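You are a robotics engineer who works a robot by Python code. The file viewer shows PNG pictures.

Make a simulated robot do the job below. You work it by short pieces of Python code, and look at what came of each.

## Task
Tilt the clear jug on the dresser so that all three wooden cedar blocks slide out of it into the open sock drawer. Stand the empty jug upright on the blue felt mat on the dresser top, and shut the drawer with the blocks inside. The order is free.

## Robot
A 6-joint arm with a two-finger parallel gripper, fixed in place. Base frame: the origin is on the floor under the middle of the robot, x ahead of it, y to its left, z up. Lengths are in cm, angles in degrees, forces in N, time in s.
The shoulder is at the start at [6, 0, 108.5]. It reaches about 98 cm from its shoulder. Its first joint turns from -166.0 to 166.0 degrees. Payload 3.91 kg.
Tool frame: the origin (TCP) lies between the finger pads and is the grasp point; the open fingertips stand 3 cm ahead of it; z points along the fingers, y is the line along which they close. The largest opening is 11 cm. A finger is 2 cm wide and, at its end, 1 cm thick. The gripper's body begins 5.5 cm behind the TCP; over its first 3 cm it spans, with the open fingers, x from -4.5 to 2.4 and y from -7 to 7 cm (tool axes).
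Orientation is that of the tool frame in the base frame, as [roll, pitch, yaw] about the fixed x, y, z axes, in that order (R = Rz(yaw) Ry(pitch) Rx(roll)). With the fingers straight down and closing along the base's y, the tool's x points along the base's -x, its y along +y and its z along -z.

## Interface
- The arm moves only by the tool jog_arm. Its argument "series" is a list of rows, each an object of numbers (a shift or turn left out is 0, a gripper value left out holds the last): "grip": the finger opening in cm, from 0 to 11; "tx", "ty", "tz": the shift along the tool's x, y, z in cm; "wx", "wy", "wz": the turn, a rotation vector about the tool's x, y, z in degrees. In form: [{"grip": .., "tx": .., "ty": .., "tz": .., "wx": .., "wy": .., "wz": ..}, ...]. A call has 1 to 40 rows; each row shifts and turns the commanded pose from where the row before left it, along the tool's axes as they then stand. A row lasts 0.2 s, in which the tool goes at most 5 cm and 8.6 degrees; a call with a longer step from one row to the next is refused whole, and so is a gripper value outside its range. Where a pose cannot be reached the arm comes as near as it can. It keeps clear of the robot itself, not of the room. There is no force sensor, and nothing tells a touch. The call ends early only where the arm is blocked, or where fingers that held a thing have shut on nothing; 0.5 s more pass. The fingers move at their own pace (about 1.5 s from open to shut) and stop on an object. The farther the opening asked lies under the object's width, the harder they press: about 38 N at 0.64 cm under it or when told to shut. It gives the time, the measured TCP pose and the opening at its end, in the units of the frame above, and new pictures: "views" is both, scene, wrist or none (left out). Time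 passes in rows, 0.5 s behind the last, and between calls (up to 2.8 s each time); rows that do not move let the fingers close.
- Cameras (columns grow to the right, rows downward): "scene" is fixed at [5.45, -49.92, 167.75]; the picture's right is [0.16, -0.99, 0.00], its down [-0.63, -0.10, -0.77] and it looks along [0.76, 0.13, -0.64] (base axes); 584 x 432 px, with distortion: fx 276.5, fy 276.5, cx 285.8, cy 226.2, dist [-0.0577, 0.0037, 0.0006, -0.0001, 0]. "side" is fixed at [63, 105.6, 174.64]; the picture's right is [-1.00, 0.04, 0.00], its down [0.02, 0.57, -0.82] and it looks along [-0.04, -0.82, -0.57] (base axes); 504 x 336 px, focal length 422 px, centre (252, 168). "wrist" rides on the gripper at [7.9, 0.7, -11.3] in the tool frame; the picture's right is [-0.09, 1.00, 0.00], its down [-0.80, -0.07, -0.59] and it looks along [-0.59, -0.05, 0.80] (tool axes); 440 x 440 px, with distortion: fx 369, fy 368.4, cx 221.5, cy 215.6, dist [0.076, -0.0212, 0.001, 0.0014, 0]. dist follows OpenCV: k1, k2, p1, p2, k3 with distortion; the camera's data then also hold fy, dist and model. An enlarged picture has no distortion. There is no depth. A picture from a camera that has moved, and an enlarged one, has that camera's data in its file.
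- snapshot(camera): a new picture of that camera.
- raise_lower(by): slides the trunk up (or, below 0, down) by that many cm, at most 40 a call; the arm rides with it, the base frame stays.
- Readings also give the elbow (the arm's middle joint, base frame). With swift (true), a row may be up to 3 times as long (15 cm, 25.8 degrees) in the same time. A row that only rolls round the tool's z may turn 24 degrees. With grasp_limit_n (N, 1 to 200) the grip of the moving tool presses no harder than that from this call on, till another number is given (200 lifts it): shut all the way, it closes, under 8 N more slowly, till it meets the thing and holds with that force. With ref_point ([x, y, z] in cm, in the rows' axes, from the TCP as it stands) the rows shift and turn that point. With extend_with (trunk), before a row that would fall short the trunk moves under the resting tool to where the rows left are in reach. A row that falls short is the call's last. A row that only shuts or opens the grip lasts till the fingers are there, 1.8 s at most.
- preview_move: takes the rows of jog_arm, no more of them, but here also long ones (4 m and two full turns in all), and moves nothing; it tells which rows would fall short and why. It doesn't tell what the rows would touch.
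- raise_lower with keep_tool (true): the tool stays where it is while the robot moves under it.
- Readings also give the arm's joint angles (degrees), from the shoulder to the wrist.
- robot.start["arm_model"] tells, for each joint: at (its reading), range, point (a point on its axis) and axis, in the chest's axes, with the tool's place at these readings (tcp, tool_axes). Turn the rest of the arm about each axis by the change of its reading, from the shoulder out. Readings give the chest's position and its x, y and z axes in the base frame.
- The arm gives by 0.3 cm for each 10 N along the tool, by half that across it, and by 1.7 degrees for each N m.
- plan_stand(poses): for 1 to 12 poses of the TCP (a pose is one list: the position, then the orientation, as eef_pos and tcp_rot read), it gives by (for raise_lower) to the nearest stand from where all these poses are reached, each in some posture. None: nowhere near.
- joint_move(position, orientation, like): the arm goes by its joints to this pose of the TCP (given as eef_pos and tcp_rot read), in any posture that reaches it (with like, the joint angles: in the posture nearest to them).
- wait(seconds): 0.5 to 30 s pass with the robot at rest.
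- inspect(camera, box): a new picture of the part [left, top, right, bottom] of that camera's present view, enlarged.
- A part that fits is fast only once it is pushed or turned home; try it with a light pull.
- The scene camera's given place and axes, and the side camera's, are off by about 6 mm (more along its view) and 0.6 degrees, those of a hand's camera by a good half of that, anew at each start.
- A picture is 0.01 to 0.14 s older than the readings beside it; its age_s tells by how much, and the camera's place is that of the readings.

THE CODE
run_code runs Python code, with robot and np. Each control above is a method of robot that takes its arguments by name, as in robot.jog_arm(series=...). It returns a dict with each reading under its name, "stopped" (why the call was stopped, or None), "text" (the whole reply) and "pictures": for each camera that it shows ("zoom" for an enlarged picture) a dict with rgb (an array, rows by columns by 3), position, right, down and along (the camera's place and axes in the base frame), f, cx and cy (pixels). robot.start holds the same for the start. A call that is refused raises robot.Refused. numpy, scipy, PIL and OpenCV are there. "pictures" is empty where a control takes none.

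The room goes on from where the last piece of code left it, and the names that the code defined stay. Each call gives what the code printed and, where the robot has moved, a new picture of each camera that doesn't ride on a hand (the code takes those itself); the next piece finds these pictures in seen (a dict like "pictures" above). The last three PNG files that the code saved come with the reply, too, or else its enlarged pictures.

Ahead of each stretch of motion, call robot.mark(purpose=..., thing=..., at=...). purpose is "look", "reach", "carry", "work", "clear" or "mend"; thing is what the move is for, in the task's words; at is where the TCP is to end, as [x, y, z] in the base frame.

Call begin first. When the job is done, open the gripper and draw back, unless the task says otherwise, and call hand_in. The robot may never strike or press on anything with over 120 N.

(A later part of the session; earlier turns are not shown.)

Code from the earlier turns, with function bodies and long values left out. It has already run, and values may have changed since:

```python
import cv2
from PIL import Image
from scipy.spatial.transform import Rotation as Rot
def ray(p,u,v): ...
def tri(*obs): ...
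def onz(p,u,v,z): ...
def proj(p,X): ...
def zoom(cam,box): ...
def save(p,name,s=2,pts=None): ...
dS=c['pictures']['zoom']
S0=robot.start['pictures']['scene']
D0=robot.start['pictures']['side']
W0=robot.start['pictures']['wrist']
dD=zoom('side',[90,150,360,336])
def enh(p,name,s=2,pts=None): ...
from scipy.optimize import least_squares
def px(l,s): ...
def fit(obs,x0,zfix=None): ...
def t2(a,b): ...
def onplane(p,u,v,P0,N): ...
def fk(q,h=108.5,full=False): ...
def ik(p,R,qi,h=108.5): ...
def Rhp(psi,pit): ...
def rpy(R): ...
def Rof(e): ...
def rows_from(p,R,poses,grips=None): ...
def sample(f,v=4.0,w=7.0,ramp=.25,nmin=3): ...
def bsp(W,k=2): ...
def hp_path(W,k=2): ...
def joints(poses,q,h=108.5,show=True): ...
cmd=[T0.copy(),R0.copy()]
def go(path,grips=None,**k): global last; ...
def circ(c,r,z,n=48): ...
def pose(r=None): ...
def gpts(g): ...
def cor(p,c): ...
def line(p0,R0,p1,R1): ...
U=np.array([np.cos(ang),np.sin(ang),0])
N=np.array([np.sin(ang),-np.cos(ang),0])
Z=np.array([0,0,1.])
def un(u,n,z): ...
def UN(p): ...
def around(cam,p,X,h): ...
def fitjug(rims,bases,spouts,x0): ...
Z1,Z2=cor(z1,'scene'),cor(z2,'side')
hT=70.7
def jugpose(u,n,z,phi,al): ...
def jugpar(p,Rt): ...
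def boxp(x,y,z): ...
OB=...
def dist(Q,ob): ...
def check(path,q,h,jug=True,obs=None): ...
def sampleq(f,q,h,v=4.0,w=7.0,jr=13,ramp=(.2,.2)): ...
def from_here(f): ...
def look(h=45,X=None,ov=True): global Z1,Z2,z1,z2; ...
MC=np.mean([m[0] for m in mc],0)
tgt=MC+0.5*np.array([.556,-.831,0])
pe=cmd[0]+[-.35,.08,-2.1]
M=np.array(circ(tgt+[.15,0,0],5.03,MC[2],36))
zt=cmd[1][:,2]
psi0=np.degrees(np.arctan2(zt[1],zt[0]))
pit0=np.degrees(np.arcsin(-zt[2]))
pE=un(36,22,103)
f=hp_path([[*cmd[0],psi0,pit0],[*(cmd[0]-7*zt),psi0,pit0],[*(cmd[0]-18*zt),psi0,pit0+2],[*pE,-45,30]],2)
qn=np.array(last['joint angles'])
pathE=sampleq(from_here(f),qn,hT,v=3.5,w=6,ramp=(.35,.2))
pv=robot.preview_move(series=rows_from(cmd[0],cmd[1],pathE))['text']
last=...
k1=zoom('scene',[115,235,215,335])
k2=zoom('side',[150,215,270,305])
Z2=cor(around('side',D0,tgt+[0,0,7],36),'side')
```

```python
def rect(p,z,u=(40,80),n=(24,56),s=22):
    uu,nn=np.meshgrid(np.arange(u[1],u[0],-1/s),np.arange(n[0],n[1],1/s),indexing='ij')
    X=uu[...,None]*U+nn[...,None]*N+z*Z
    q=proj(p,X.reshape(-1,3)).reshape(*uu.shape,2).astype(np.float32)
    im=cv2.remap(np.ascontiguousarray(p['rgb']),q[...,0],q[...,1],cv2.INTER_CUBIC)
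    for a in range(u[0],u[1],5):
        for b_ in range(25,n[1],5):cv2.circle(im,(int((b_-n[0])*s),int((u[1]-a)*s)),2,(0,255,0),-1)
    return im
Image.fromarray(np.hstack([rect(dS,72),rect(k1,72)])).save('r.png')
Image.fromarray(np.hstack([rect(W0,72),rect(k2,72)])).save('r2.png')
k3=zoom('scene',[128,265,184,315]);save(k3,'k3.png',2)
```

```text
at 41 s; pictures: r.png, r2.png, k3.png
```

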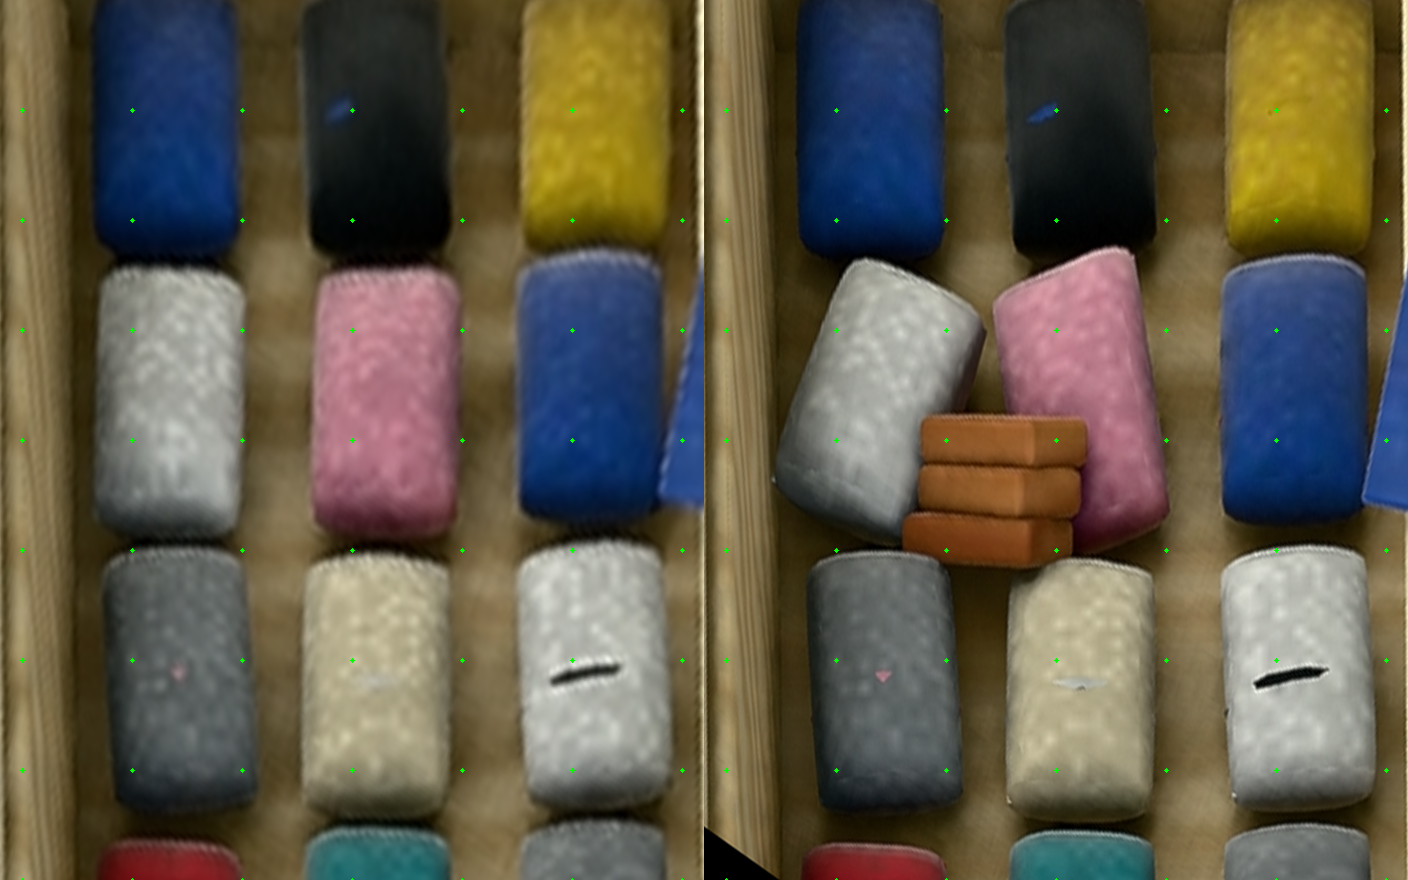

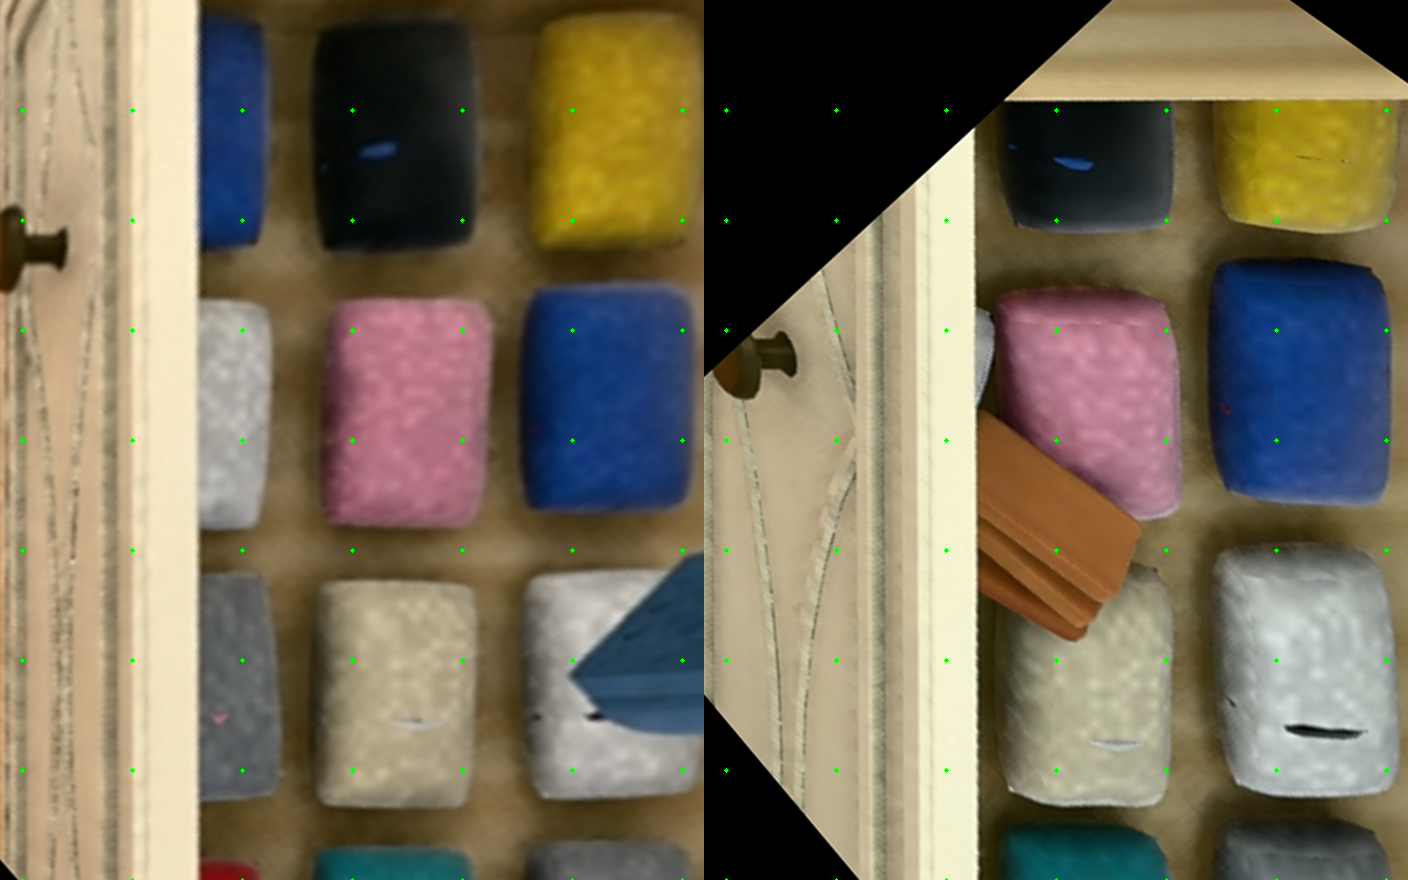

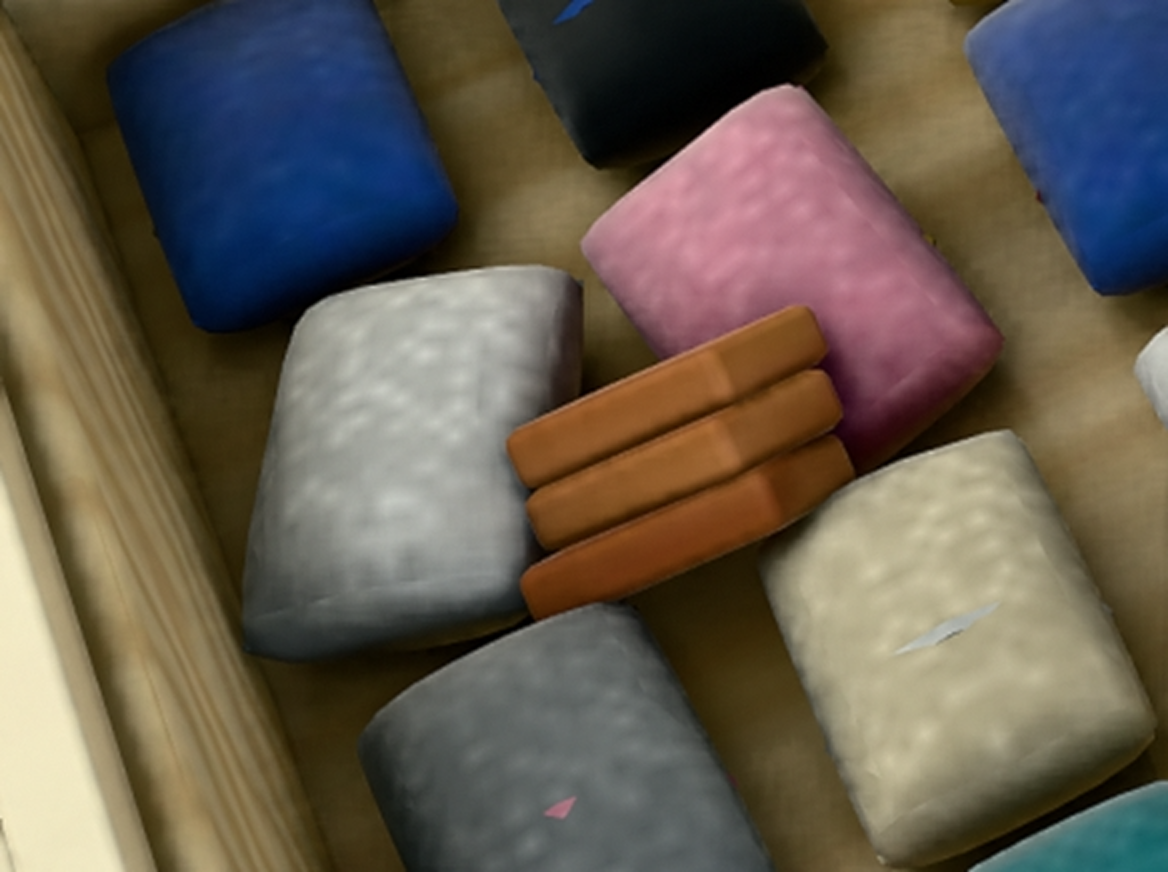

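```python
K3,K2=cor(k3,'scene'),cor(k2,'side')
for nm,a_,b_ in [('pink FL',(581,245),(478,540)),('pink FR',(797,86),(355,442)),('pink NR',(1003,343),(507,311)),('block top',(716,350),(612,296)),('grey FR',(583,285),(490,538))]:
    X,e=tri((K3,a_[0]/2,a_[1]/2),(K2,b_[0]/2,b_[1]/2));print(nm,UN(X),np.round(e,2))
e1=zoom('scene',[215,325,315,425]);e2=zoom('side',[255,100,385,190]);e3=zoom('side',[90,225,260,336])
save(e1,'e1.png',2);save(e2,'e2.png',2);save(e3,'e3.png',2)
```

```text
pink FL [66.18 37.41 70.76] [0.25 0.25]
pink FR [66.97 43.8  72.25] [0.1 0.1]
pink NR [56.79 45.57 70.74] [0.03 0.03]
block top [56.14 39.4  75.65] [0.09 0.09]
grey FR [65.47 37.24 70.24] [0.05 0.05]
at 41 s; pictures: e1.png, e2.png, e3.png
```

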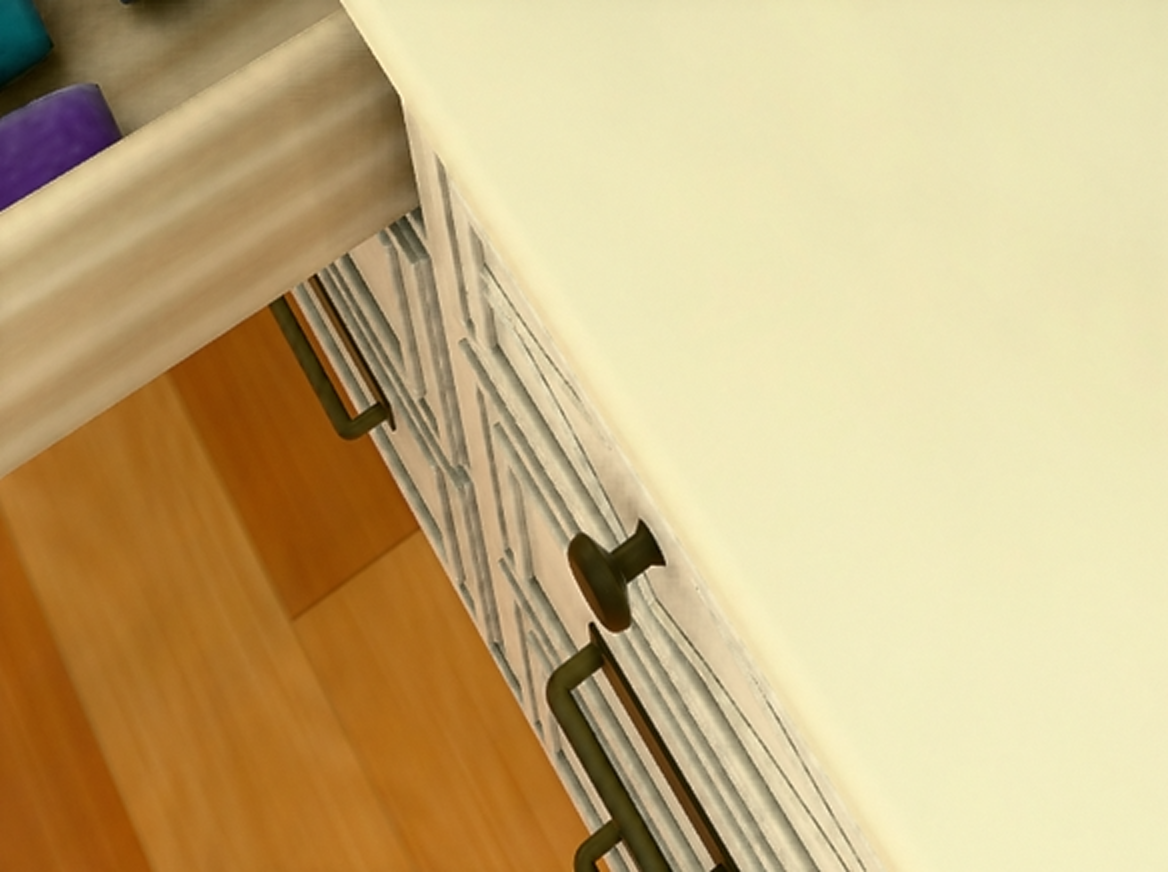

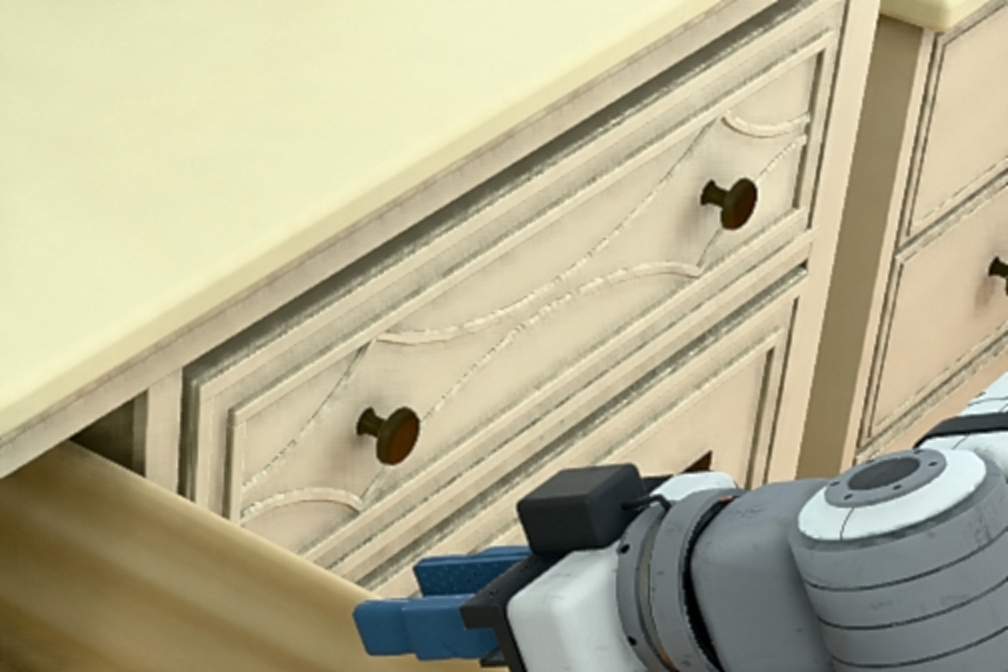

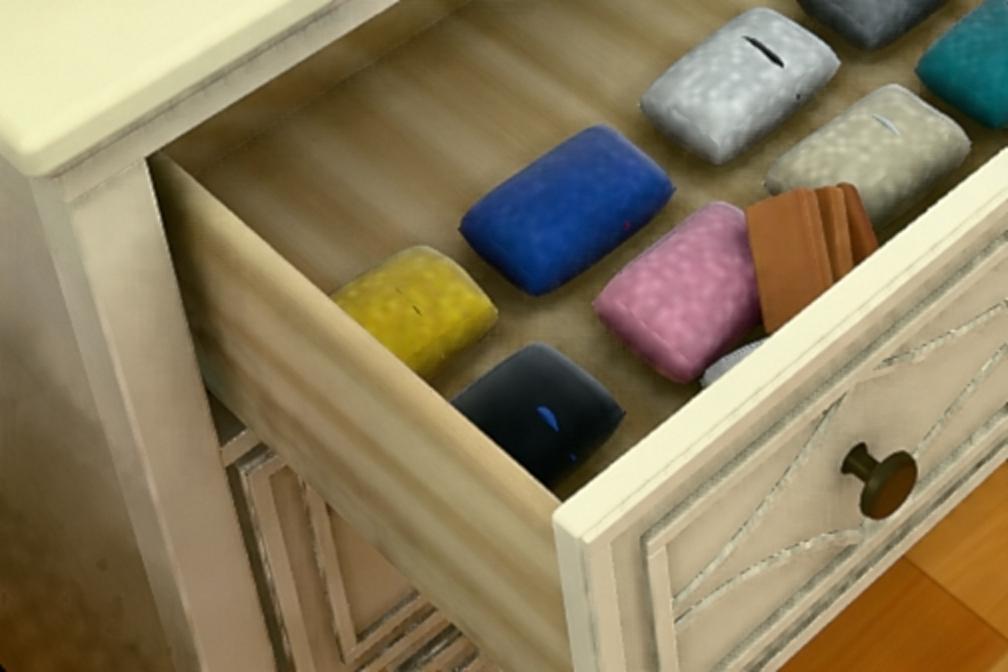

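```python
E1,E2,E3=cor(e1,'scene'),cor(e2,'side'),cor(e3,'side');DS,DD=cor(dS,'scene'),cor(dD,'side');K1=cor(k1,'scene')
kc,e=tri((E1,598/2,582/2),(E2,397/2,436/2));print('closed knob',UN(kc),e)
kb,e=tri((E1,652/2,541/2),(E2,367/2,420/2));print('closed knob base',UN(kb),e)
print('closed knob 2',UN(onz(E2,738/2,204/2,kc[2])))
print('far knob',UN(tri((K1,133/2,430/2),(E3,888/2,485/2))[0]),UN(onz(E3,888/2,485/2,kc[2])),UN(onz(E3,854/2,458/2,kc[2])))
print('near knob',UN(tri((DS,379/2,596/2),(DD,830/2,314/2))[0]),UN(onz(DD,830/2,314/2,kc[2])))
print('front',UN(tri((K1,42/2,88/2),(E3,585/2,542/2))[0]),UN(tri((DS,412/2,695/2),(DD,920/2,141/2))[0]))
# sock silhouettes: superellipsoid fit
BUN=np.stack([U,-N,Z],1)
th,ph=np.meshgrid(np.linspace(-np.pi/2,np.pi/2,41),np.linspace(-np.pi,np.pi,97))
sg=lambda x,e:np.sign(x)*np.abs(x)**e
def shape(s):return np.stack([s[0]*sg(np.cos(th),s[3])*sg(np.cos(ph),s[4]),s[1]*sg(np.cos(th),s[3])*sg(np.sin(ph),s[4]),s[2]*sg(np.sin(th),s[3])],-1).reshape(-1,3)
def sil(s,x,p,pts):
    X=un(*x[:3])+shape(s)@(BUN@Rot.from_rotvec(x[3:6],degrees=True).as_matrix()).T
    h=cv2.convexHull((proj(p,X)*2).astype(np.float32))
    return [cv2.pointPolygonTest(h,(float(a),float(b)),True) for a,b in pts]
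wh1=[(790,440),(810,410),(850,385),(900,374),(925,400),(965,455),(992,505),(970,535),(925,560),(877,576),(845,535),(812,482)]
wh2=[(415,187),(440,152),(500,105),(565,67),(600,78),(640,108),(665,137),(635,178),(570,230),(513,264),(470,245),(435,218)]
pk1=[(581,245),(620,195),(700,135),(760,95),(797,86),(850,145),(930,245),(1003,343),(960,400),(890,455),(655,350),(615,298)]
pk2=[(355,442),(380,408),(440,360),(507,311),(535,316),(560,465),(520,505),(478,540),(430,520),(385,485)]
gy1=[(245,650),(245,590),(257,500),(275,400),(298,320),(340,293),(430,275),(540,265),(583,285),(581,380),(290,661),(380,655),(480,638)]
def res(x):
    s=x[:5];xw=np.r_[x[5:8],0,0,x[8]];xp=x[9:15]
    return sil(s,xw,K1,wh1)+sil(s,xw,K2,wh2)+list(.6*np.array(sil(s,xp,K3,pk1)))+sil(s,xp,K2,pk2)
so=least_squares(res,[5.2,3.3,2,.8,.25,48.5,51,71,1,61.5,41.5,71,-10,-5,10],diff_step=1e-3,x_scale='jac');print(so.x,np.abs(so.fun).max())
sh=so.x[:5];floor=so.x[7]-sh[2]
def res2(x):
    low=(shape(sh)@Rot.from_rotvec(x[3:6],degrees=True).as_matrix().T)[:,2].min()+x[2]
    return list(.6*np.array(sil(sh,x,K3,gy1)))+sil(sh,x,K2,[(490,538),(505,515),(540,495),(570,484)])+[10*(low-floor)]
for x0 in ([61,32,71,8,5,-18],[61,32,71,20,15,-15],[61,32,71,-3,-3,-22]):
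    s2=least_squares(res2,x0,diff_step=2e-3,x_scale='jac');print(s2.x,np.linalg.norm(s2.x[3:]),np.abs(s2.fun).max())
```

```text
closed knob [-3.63 52.33 77.11] [0.14381115696255808, 0.14381115696256255]
closed knob base [-3.7  54.55 77.19] [0.21451518424303975, 0.21451518424302285]
closed knob 2 [-39.25  52.23  77.11]
far knob [67.16 22.   77.15] [67.12 21.92 77.11] [67.11 24.14 77.11]
near knob [31.53 22.19 77.11] [31.5  22.09 77.11]
front [82.64 23.99 86.67] [15.83 24.27 86.85]
[  5.43   3.39   3.22   1.04   0.21  49.34  51.51  70.5    2.32  61.56
  41.57  70.61 -13.61 -10.38   8.13] 6.20857774872908
[ 61.95  32.32  70.56   4.46   0.26 -21.92] 22.37262569636957 3.7172670256191687
[ 61.95  32.32  70.56   4.42   0.29 -21.92] 22.36424487060516 3.7207314845759134
[ 61.95  32.32  70.56   4.42   0.29 -21.92] 22.359397973486363 3.727239088463874
at 41 s; pictures: none, as the robot has not moved
```

```python
pF=un(49.3,18.5,81)
f=hp_path([[*cmd[0],-45,30],[*un(42,16,95),-45.2,28],[*un(49.3,15,82),-45.2,25],[*pF,-45.2,25]],2)
qn=np.array(last['joint angles'])
pathF=sampleq(from_here(f),qn,hT,v=3.3,w=6,ramp=(.2,.3))
qF=check(pathF,qn,hT,False)
RF=pathF[-1][1]
test=[(un(49.3,n,81),RF) for n in (25,32,40,46,51.5)]
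check(test,qF,hT,False,{'top':OB['top']})
pv=robot.preview_move(series=rows_from(cmd[0],cmd[1],pathF+test))['text'];print(pv)
if 'every row' in pv:
    robot.mark(purpose='reach',thing='sock drawer',at=pF.tolist())
    r=go(pathF,[0]*len(pathF),views='wrist')
    e1=cor(around('scene',S0,pF+3*N,40),'scene');e2=cor(around('side',D0,pF+3*N,50),'side')
    save(e1,'e1.png',2,gpts(0));save(e2,'e2.png',2,gpts(0));save(r['pictures']['wrist'],'w.png',1)
```

```text
[ 36.3  21.7 102.5] [-45. -13. 105. -60.  89.  92.] 0.0 hand:front 12.4 arm:front 16.8
[ 37.4  20.7 101.2] [-47. -11. 106. -60.  90.  95.] 0.0 hand:front 11.1 arm:front 16.8
[38.9 19.3 99. ] [-50.  -9. 108. -61.  90. 100.] 0.0 hand:front 9.2 arm:front 16.8
[40.6 18.  96.6] [-52.  -6. 109. -61.  90. 104.] 0.0 hand:front 7.6 arm:front 16.8
[42.2 16.9 94.2] [-53.  -3. 110. -61.  89. 109.] 0.0 hand:front 6.4 arm:front 16.6
[43.8 16.  91.6] [-54.   1. 110. -61.  88. 113.] 0.0 hand:front 5.8 arm:front 16.3
[45.4 15.5 88.9] [-54.   4. 111. -62.  87. 117.] 0.0 hand:front 5.4 arm:front 16.0
[46.9 15.5 86.2] [-54.   8. 111. -63.  85. 120.] 0.0 hand:front 5.4 arm:front 15.8
[48.3 15.9 83.5] [-54.  11. 112. -64.  83. 123.] 0.0 hand:front 4.9 arm:front 15.6
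[49.1 17.  81.8] [-52.  13. 112. -65.  81. 125.] 0.0 hand:front 3.8 arm:front 15.3
[49.3 18.1 81.1] [-51.  14. 112. -66.  80. 125.] 0.0 hand:front 2.8 arm:front 15.1
[49.3 18.5 81. ] [-50.  14. 113. -67.  80. 126.] 0.0 hand:front 2.4 arm:front 15.1
[49.3 25.  81. ] [-42.  14. 113. -71.  73. 123.] 0.0 hand:top 26.5 arm:top 39.5
[49.3 32.  81. ] [-33.  15. 111. -75.  67. 120.] 0.0 hand:top 20.4 arm:top 32.5
[49.3 40.  81. ] [-24.  18. 107. -79.  60. 117.] 0.0 hand:top 14.7 arm:top 24.5
[49.3 46.  81. ] [-18.  21. 103. -81.  55. 114.] 0.0 hand:top 10.3 arm:top 18.5
[49.3 51.5 81. ] [-12.  24.  97. -82.  51. 111.] 0.0 hand:top 5.9 arm:top 13.1
every row is in reach
t: 44.3
eef_pos: [48.35, 21.69, 80.9]
tcp_rot: [-179.5, 65.0, 134.9]
opening: 0.0
joint angles: [-49.8, 14.3, 0.0, 112.0, -66.5, 79.5, 125.1]
elbow: [14.72, 10.16, 108.36]
joints allow a turn about the tool's z of: [40.0, -290.0]
trunk travel left (down, up): [-13.0, 48.0]
chest position: [0.02, 0.03, 70.71]
chest axes: [[1.0, 0.0, 0.0], [0.0, 1.0, -0.0001], [0.0, 0.0001, 1.0]] None
err [ 0.33  0.08 -0.1 ] [-0.15  0.15 -0.35]
at 44 s; pictures: scene, side, e1.png, e2.png, w.png
```

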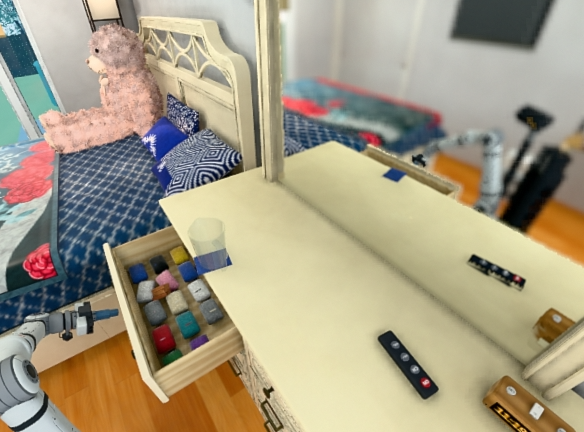

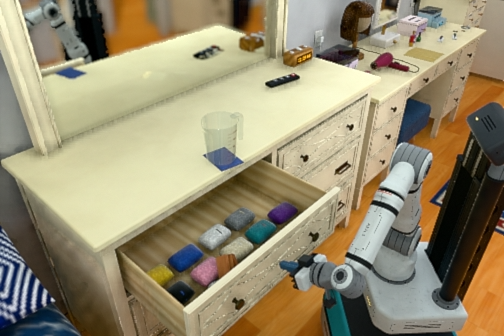

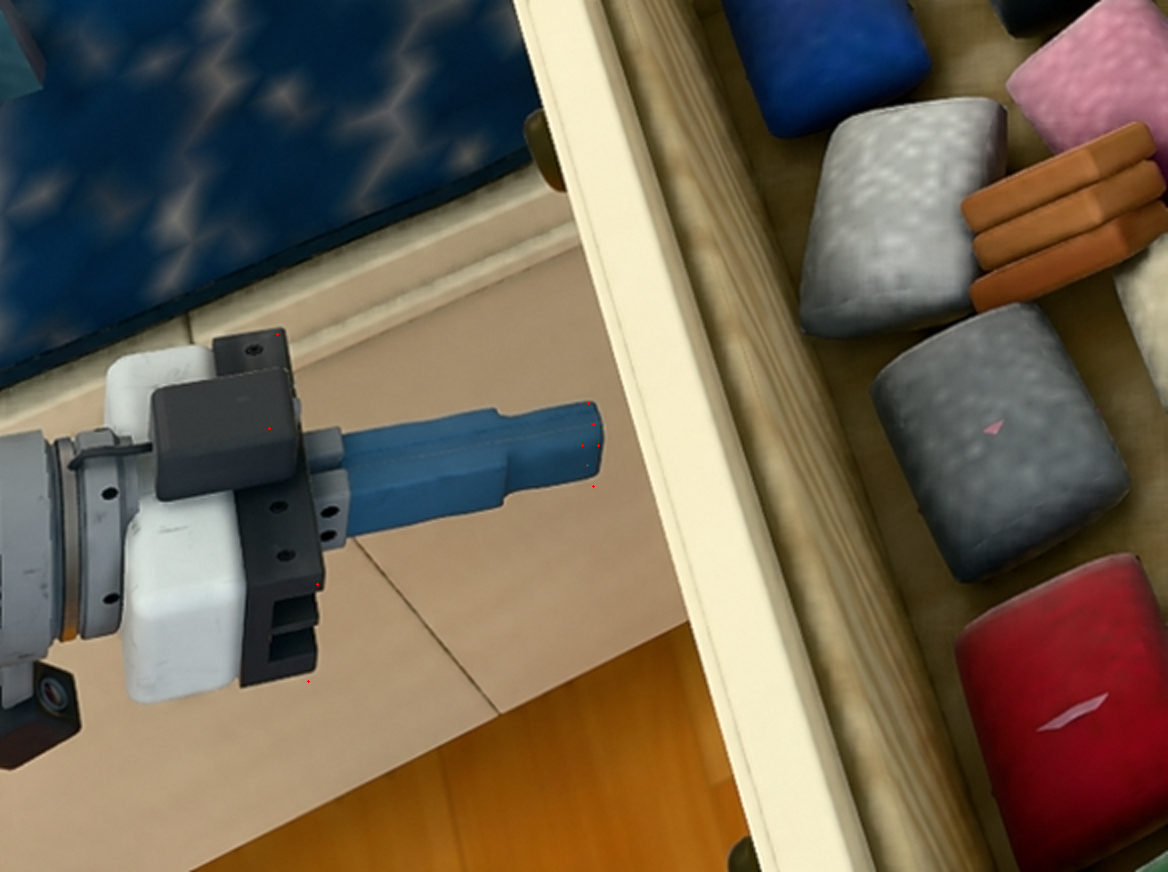

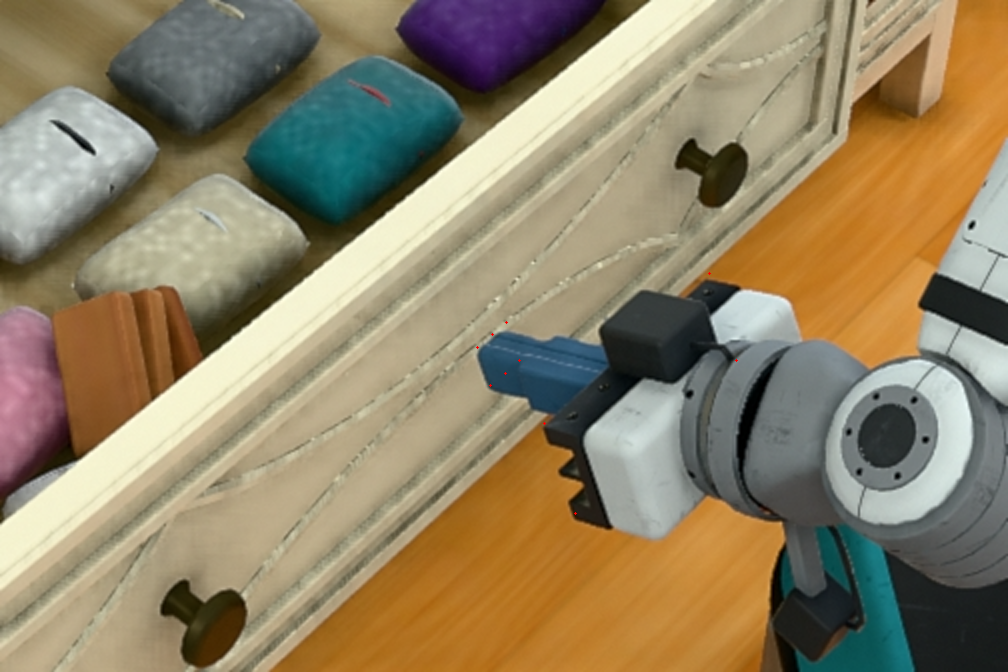

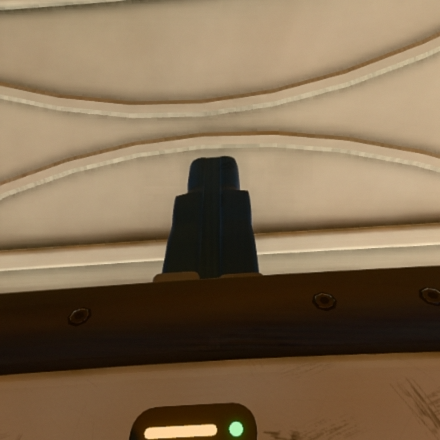

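```python
pG=un(49.3,49.7,81)
robot.mark(purpose='work',thing='sock drawer',at=un(49.3,51,81).tolist())
pathG=sample(line(cmd[0].copy(),cmd[1].copy(),pG,RF),v=1.5,ramp=.3);print(len(pathG))
r=go(pathG,views='wrist');print(UN(r['eef_pos']))
e1=cor(zoom('scene',[190,290,290,400]),'scene');e2=cor(zoom('side',[100,215,220,315]),'side');e3=cor(zoom('side',[220,130,330,215]),'side')
save(e1,'e1.png',2,[un(31.5,52.33,77.11)]);save(e2,'e2.png',2,[un(67.12,52.2,77.11)]);save(e3,'e3.png',2,[un(31.5,52.3,77.11)])
```

```text
30
t: 50.6
eef_pos: [70.12, -0.71, 80.92]
tcp_rot: [-179.5, 65.0, 135.0]
opening: 0.0
joint angles: [-13.8, 23.2, 0.0, 98.5, -81.4, 51.9, 111.5]
elbow: [24.73, 4.55, 105.82]
joints allow a turn about the tool's z of: [60.0, -280.0]
trunk travel left (down, up): [-13.0, 48.0]
chest position: [0.02, 0.03, 70.71]
chest axes: [[1.0, 0.0, 0.0], [0.0, 1.0, -0.0002], [0.0, 0.0002, 1.0]] None
err [ 0.12 -0.18 -0.08] [-0.15  0.15 -0.25]
[49.25 49.91 80.92]
at 51 s; pictures: scene, side, e1.png, e2.png, e3.png
```

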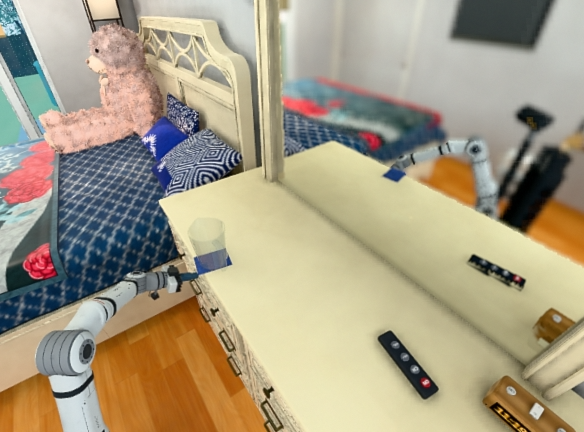

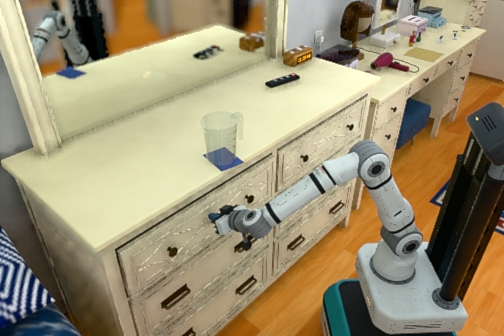

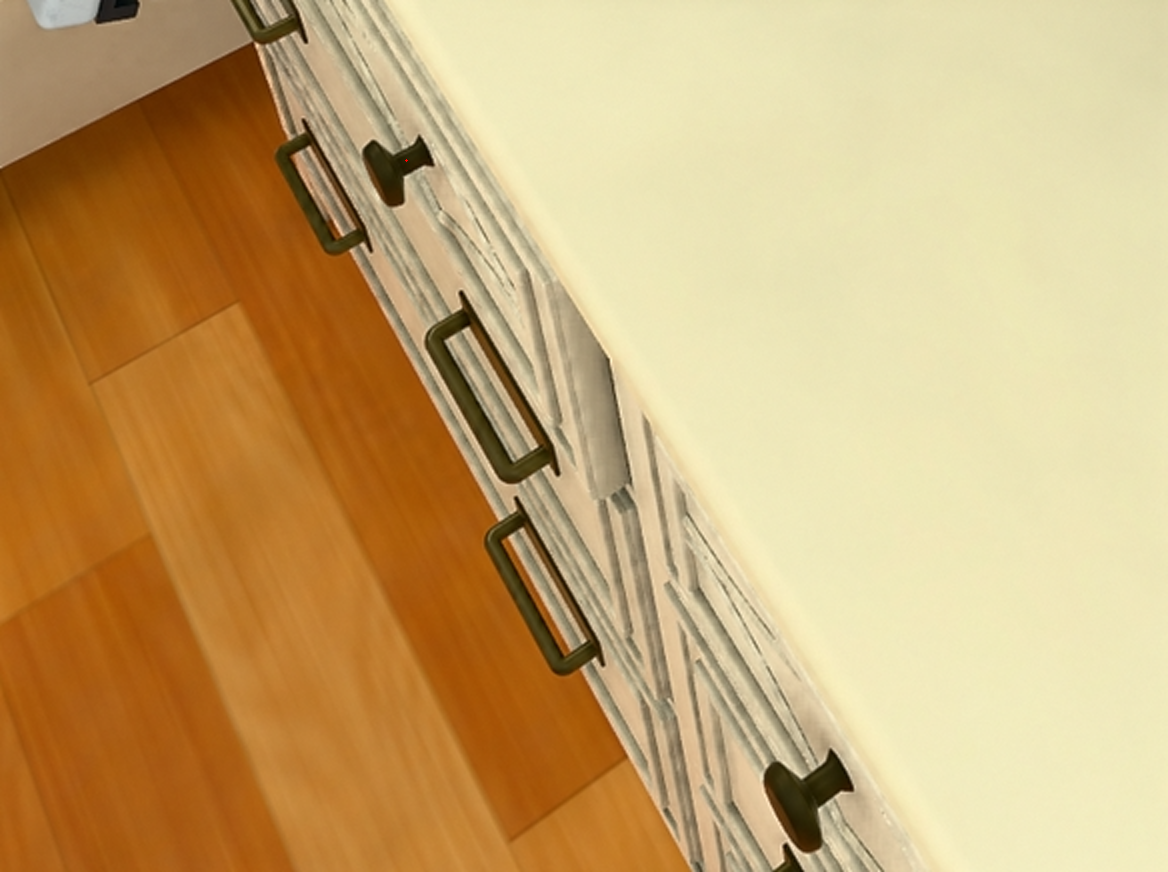

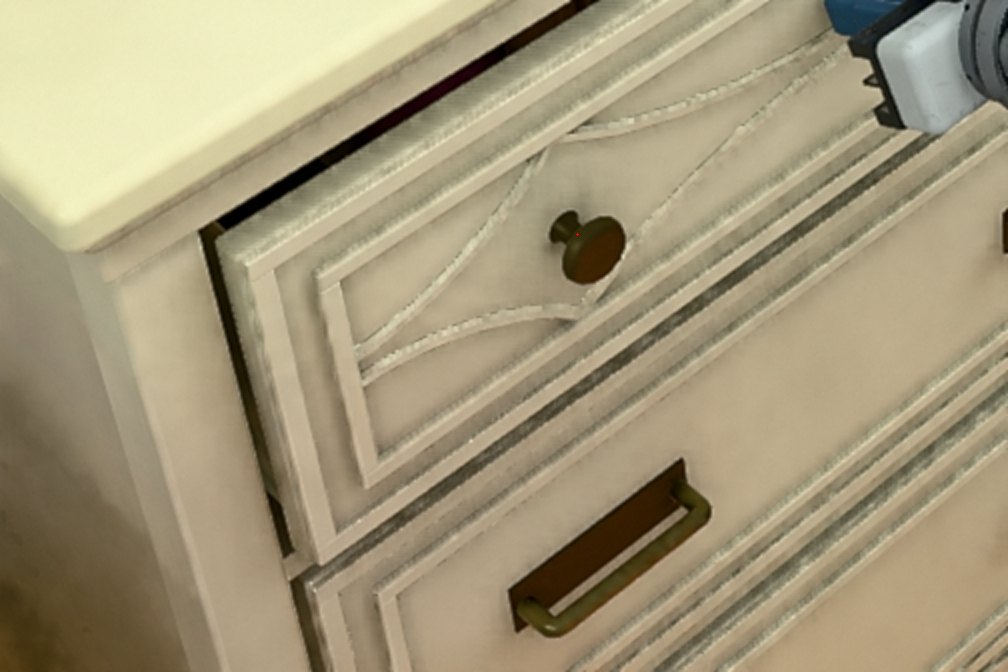

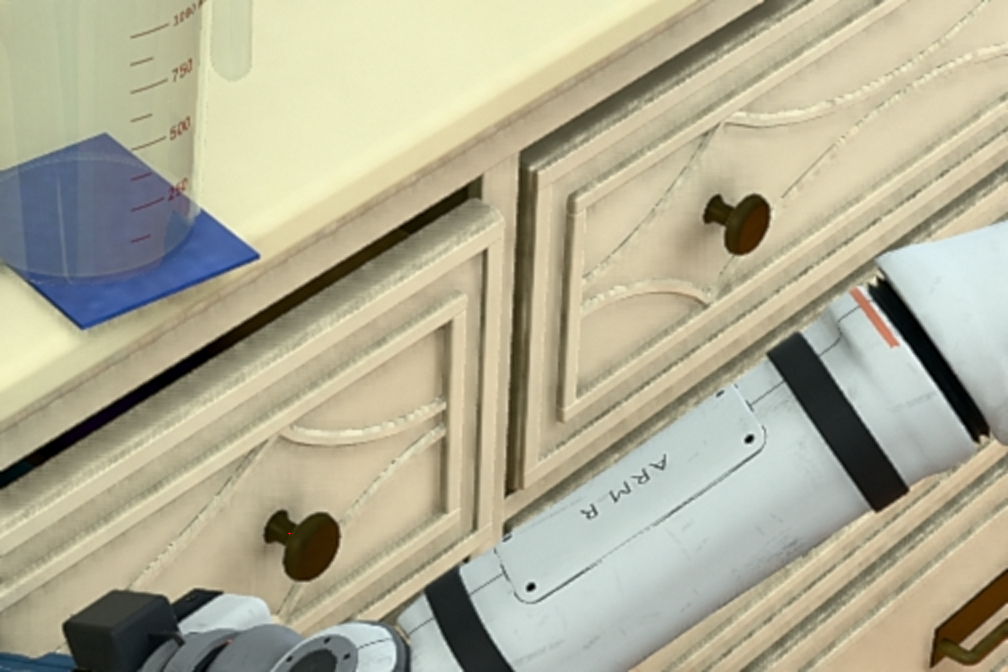

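```python
a1=UN(tri((e1,383/2,173/2),(e3,311/2,546/2))[0]);a2=UN(tri((e1,793/2,806/2),(e3,747/2,224/2))[0]);a3=UN(onz(e2,594/2,250/2,77.11))
print(a1,a2,a3)
gap=float(np.clip(a2[1]-a1[1],.8,1.5));print(gap)
pH=cmd[0]+(gap+.25)*N
robot.mark(purpose='work',thing='sock drawer',at=pH.tolist())
r=go(sample(line(cmd[0].copy(),cmd[1].copy(),pH,RF),v=.35));print(UN(r['eef_pos']))
e1=cor(zoom('scene',[190,290,290,400]),'scene');e2=cor(zoom('side',[100,215,220,315]),'side');e3=cor(zoom('side',[220,130,330,215]),'side')
save(e1,'e1.png',2,[un(31.5,52.33,77.11)]);save(e2,'e2.png',2,[un(67.12,52.2,77.11)]);save(e3,'e3.png',2,[un(31.5,52.3,77.11)])
```

```text
[31.46 51.03 77.03] [-3.66 52.35 77.13] [67.19 50.77 77.11]
1.3230709844369173
t: 51.8
eef_pos: [70.99, -1.57, 80.94]
tcp_rot: [-179.5, 64.8, 135.2]
opening: 0.0
joint angles: [-12.6, 24.1, 0.0, 97.1, -81.3, 50.9, 110.5]
elbow: [25.18, 4.03, 105.48]
joints allow a turn about the tool's z of: [60.0, -280.0]
trunk travel left (down, up): [-13.0, 48.0]
chest position: [-0.01, 0.06, 70.7]
chest axes: [[1.0, 0.0, 0.0005], [0.0, 1.0, -0.0007], [-0.0005, 0.0007, 1.0]] None
err [-0.12  0.07 -0.06] [-0.01  0.29 -0.05]
[49.27 51.14 80.94]
at 52 s; pictures: scene, side, e1.png, e2.png, e3.png
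```

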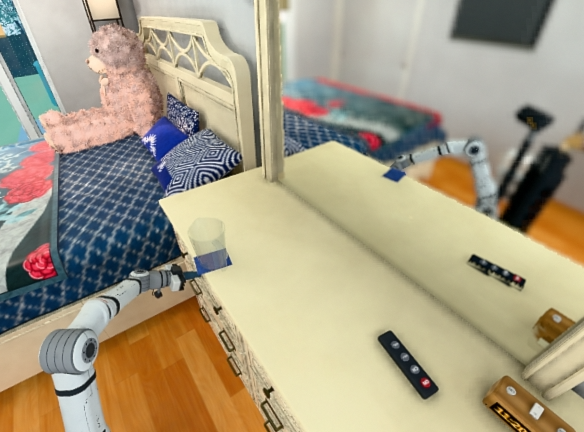

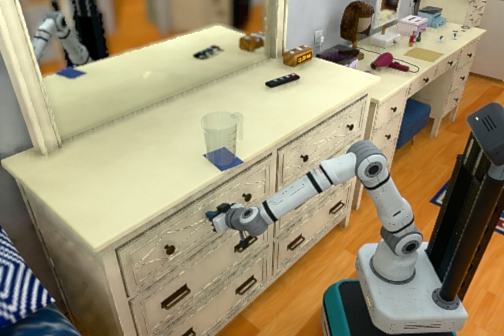

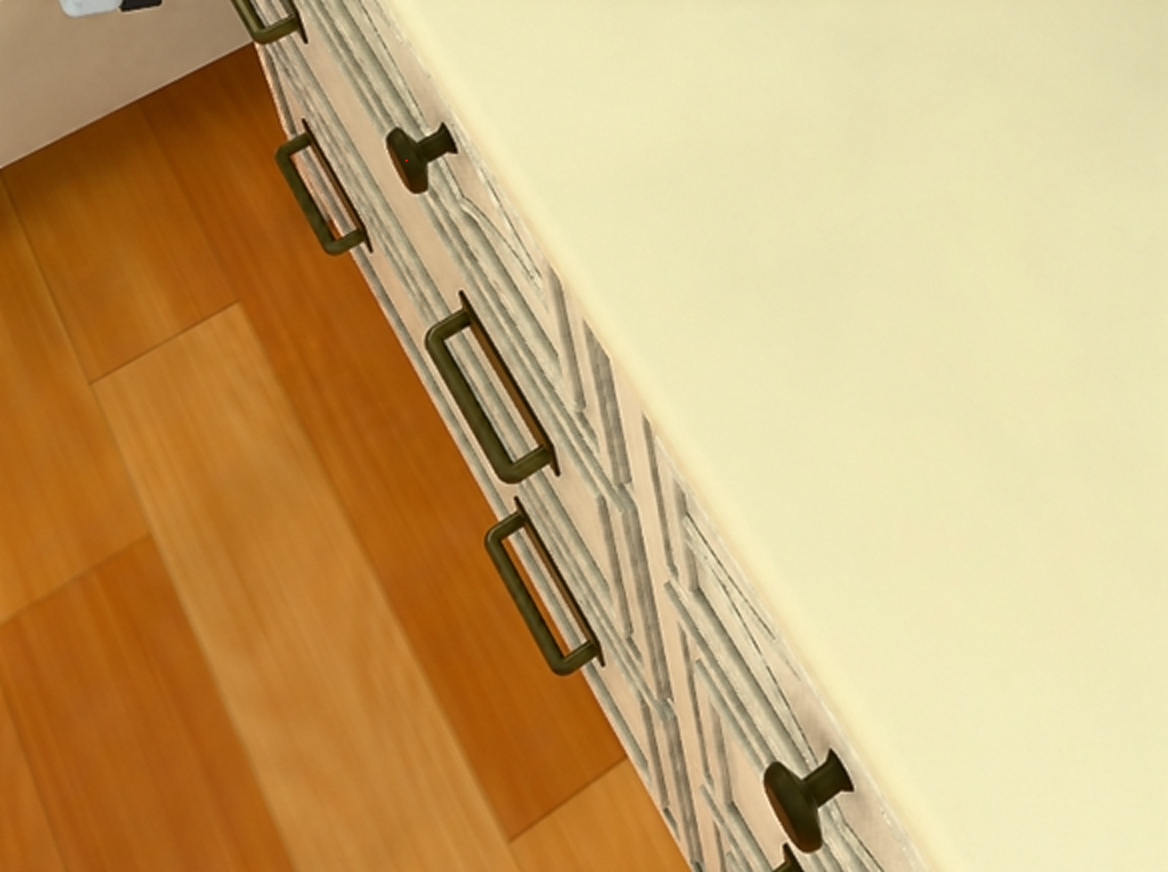

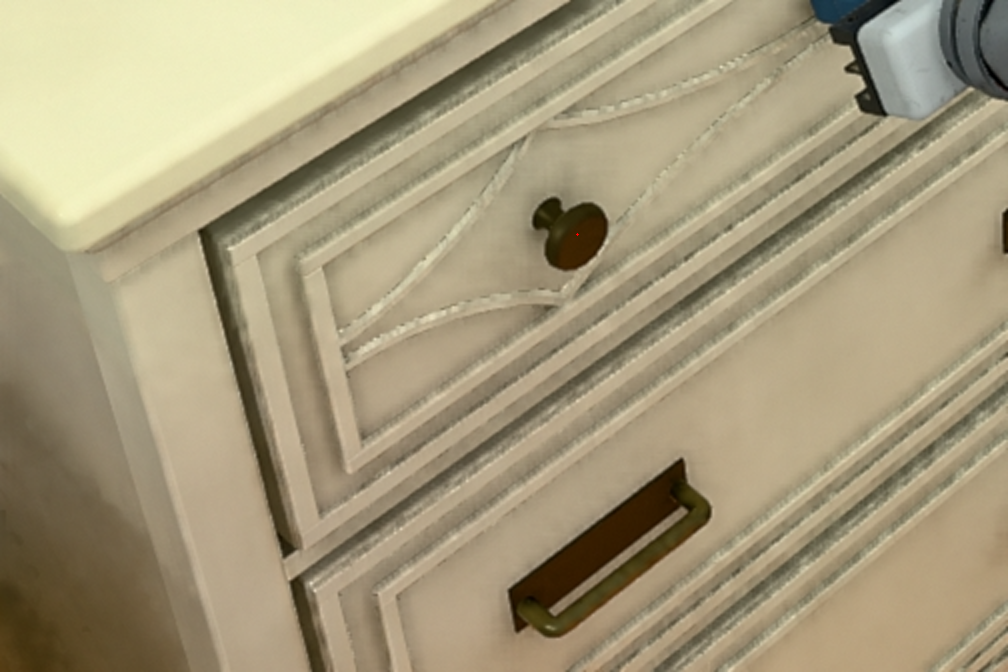

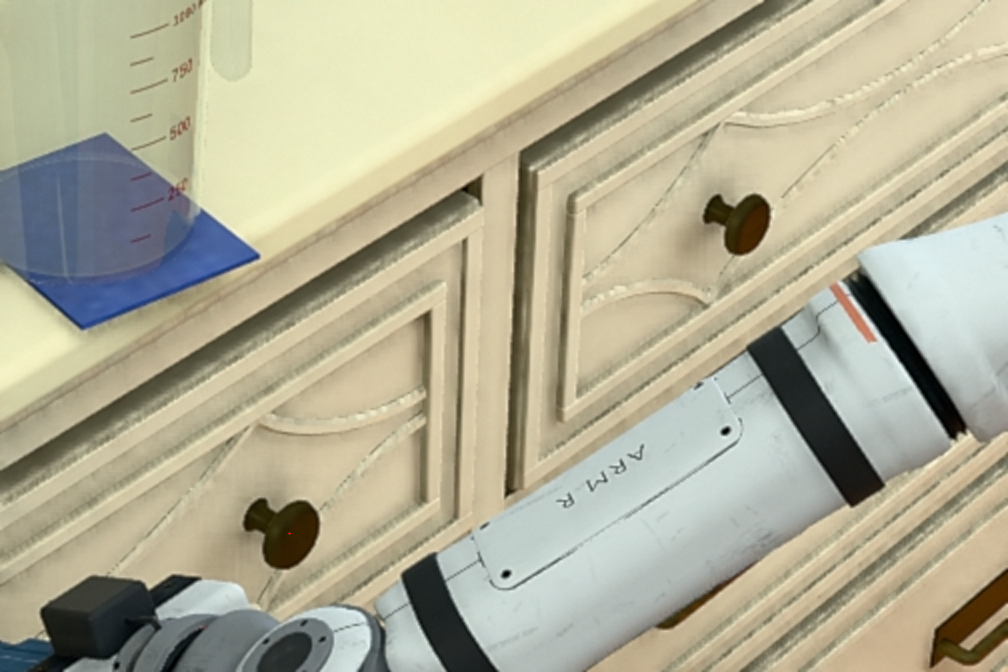

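```python
pI=cmd[0]-20*RF[:,2]
robot.mark(purpose='clear',thing='sock drawer',at=pI.tolist())
pathI=sample(line(cmd[0].copy(),cmd[1].copy(),pI,RF),v=3)
r=go(pathI,[None,None]+[11]*(len(pathI)-2))
e1=cor(zoom('scene',[165,205,275,325]),'scene');e2=cor(zoom('side',[100,100,330,310]),'side')
save(e1,'e1.png',2,[un(31.5,52.33,77.11)]);save(e2,'e2.png',3,[un(67.12,52.2,77.11),un(31.5,52.3,77.11)])
```

```text
t: 54.1
eef_pos: [58.53, 11.08, 89.26]
tcp_rot: [-179.2, 65.2, 135.4]
opening: 10.97
joint angles: [-31.6, 10.6, 0.0, 103.0, -71.1, 69.5, 107.0]
elbow: [15.44, 5.89, 109.47]
joints allow a turn about the tool's z of: [60.0, -280.0]
trunk travel left (down, up): [-13.0, 48.0]
chest position: [0.03, 0.02, 70.71]
chest axes: [[1.0, 0.0, -0.0001], [0.0, 1.0, 0.0], [0.0001, 0.0, 1.0]] None
err [ 0.19 -0.14 -0.19] [-0.38  0.1  -0.13]
at 54 s; pictures: scene, side, e1.png, e2.png
```

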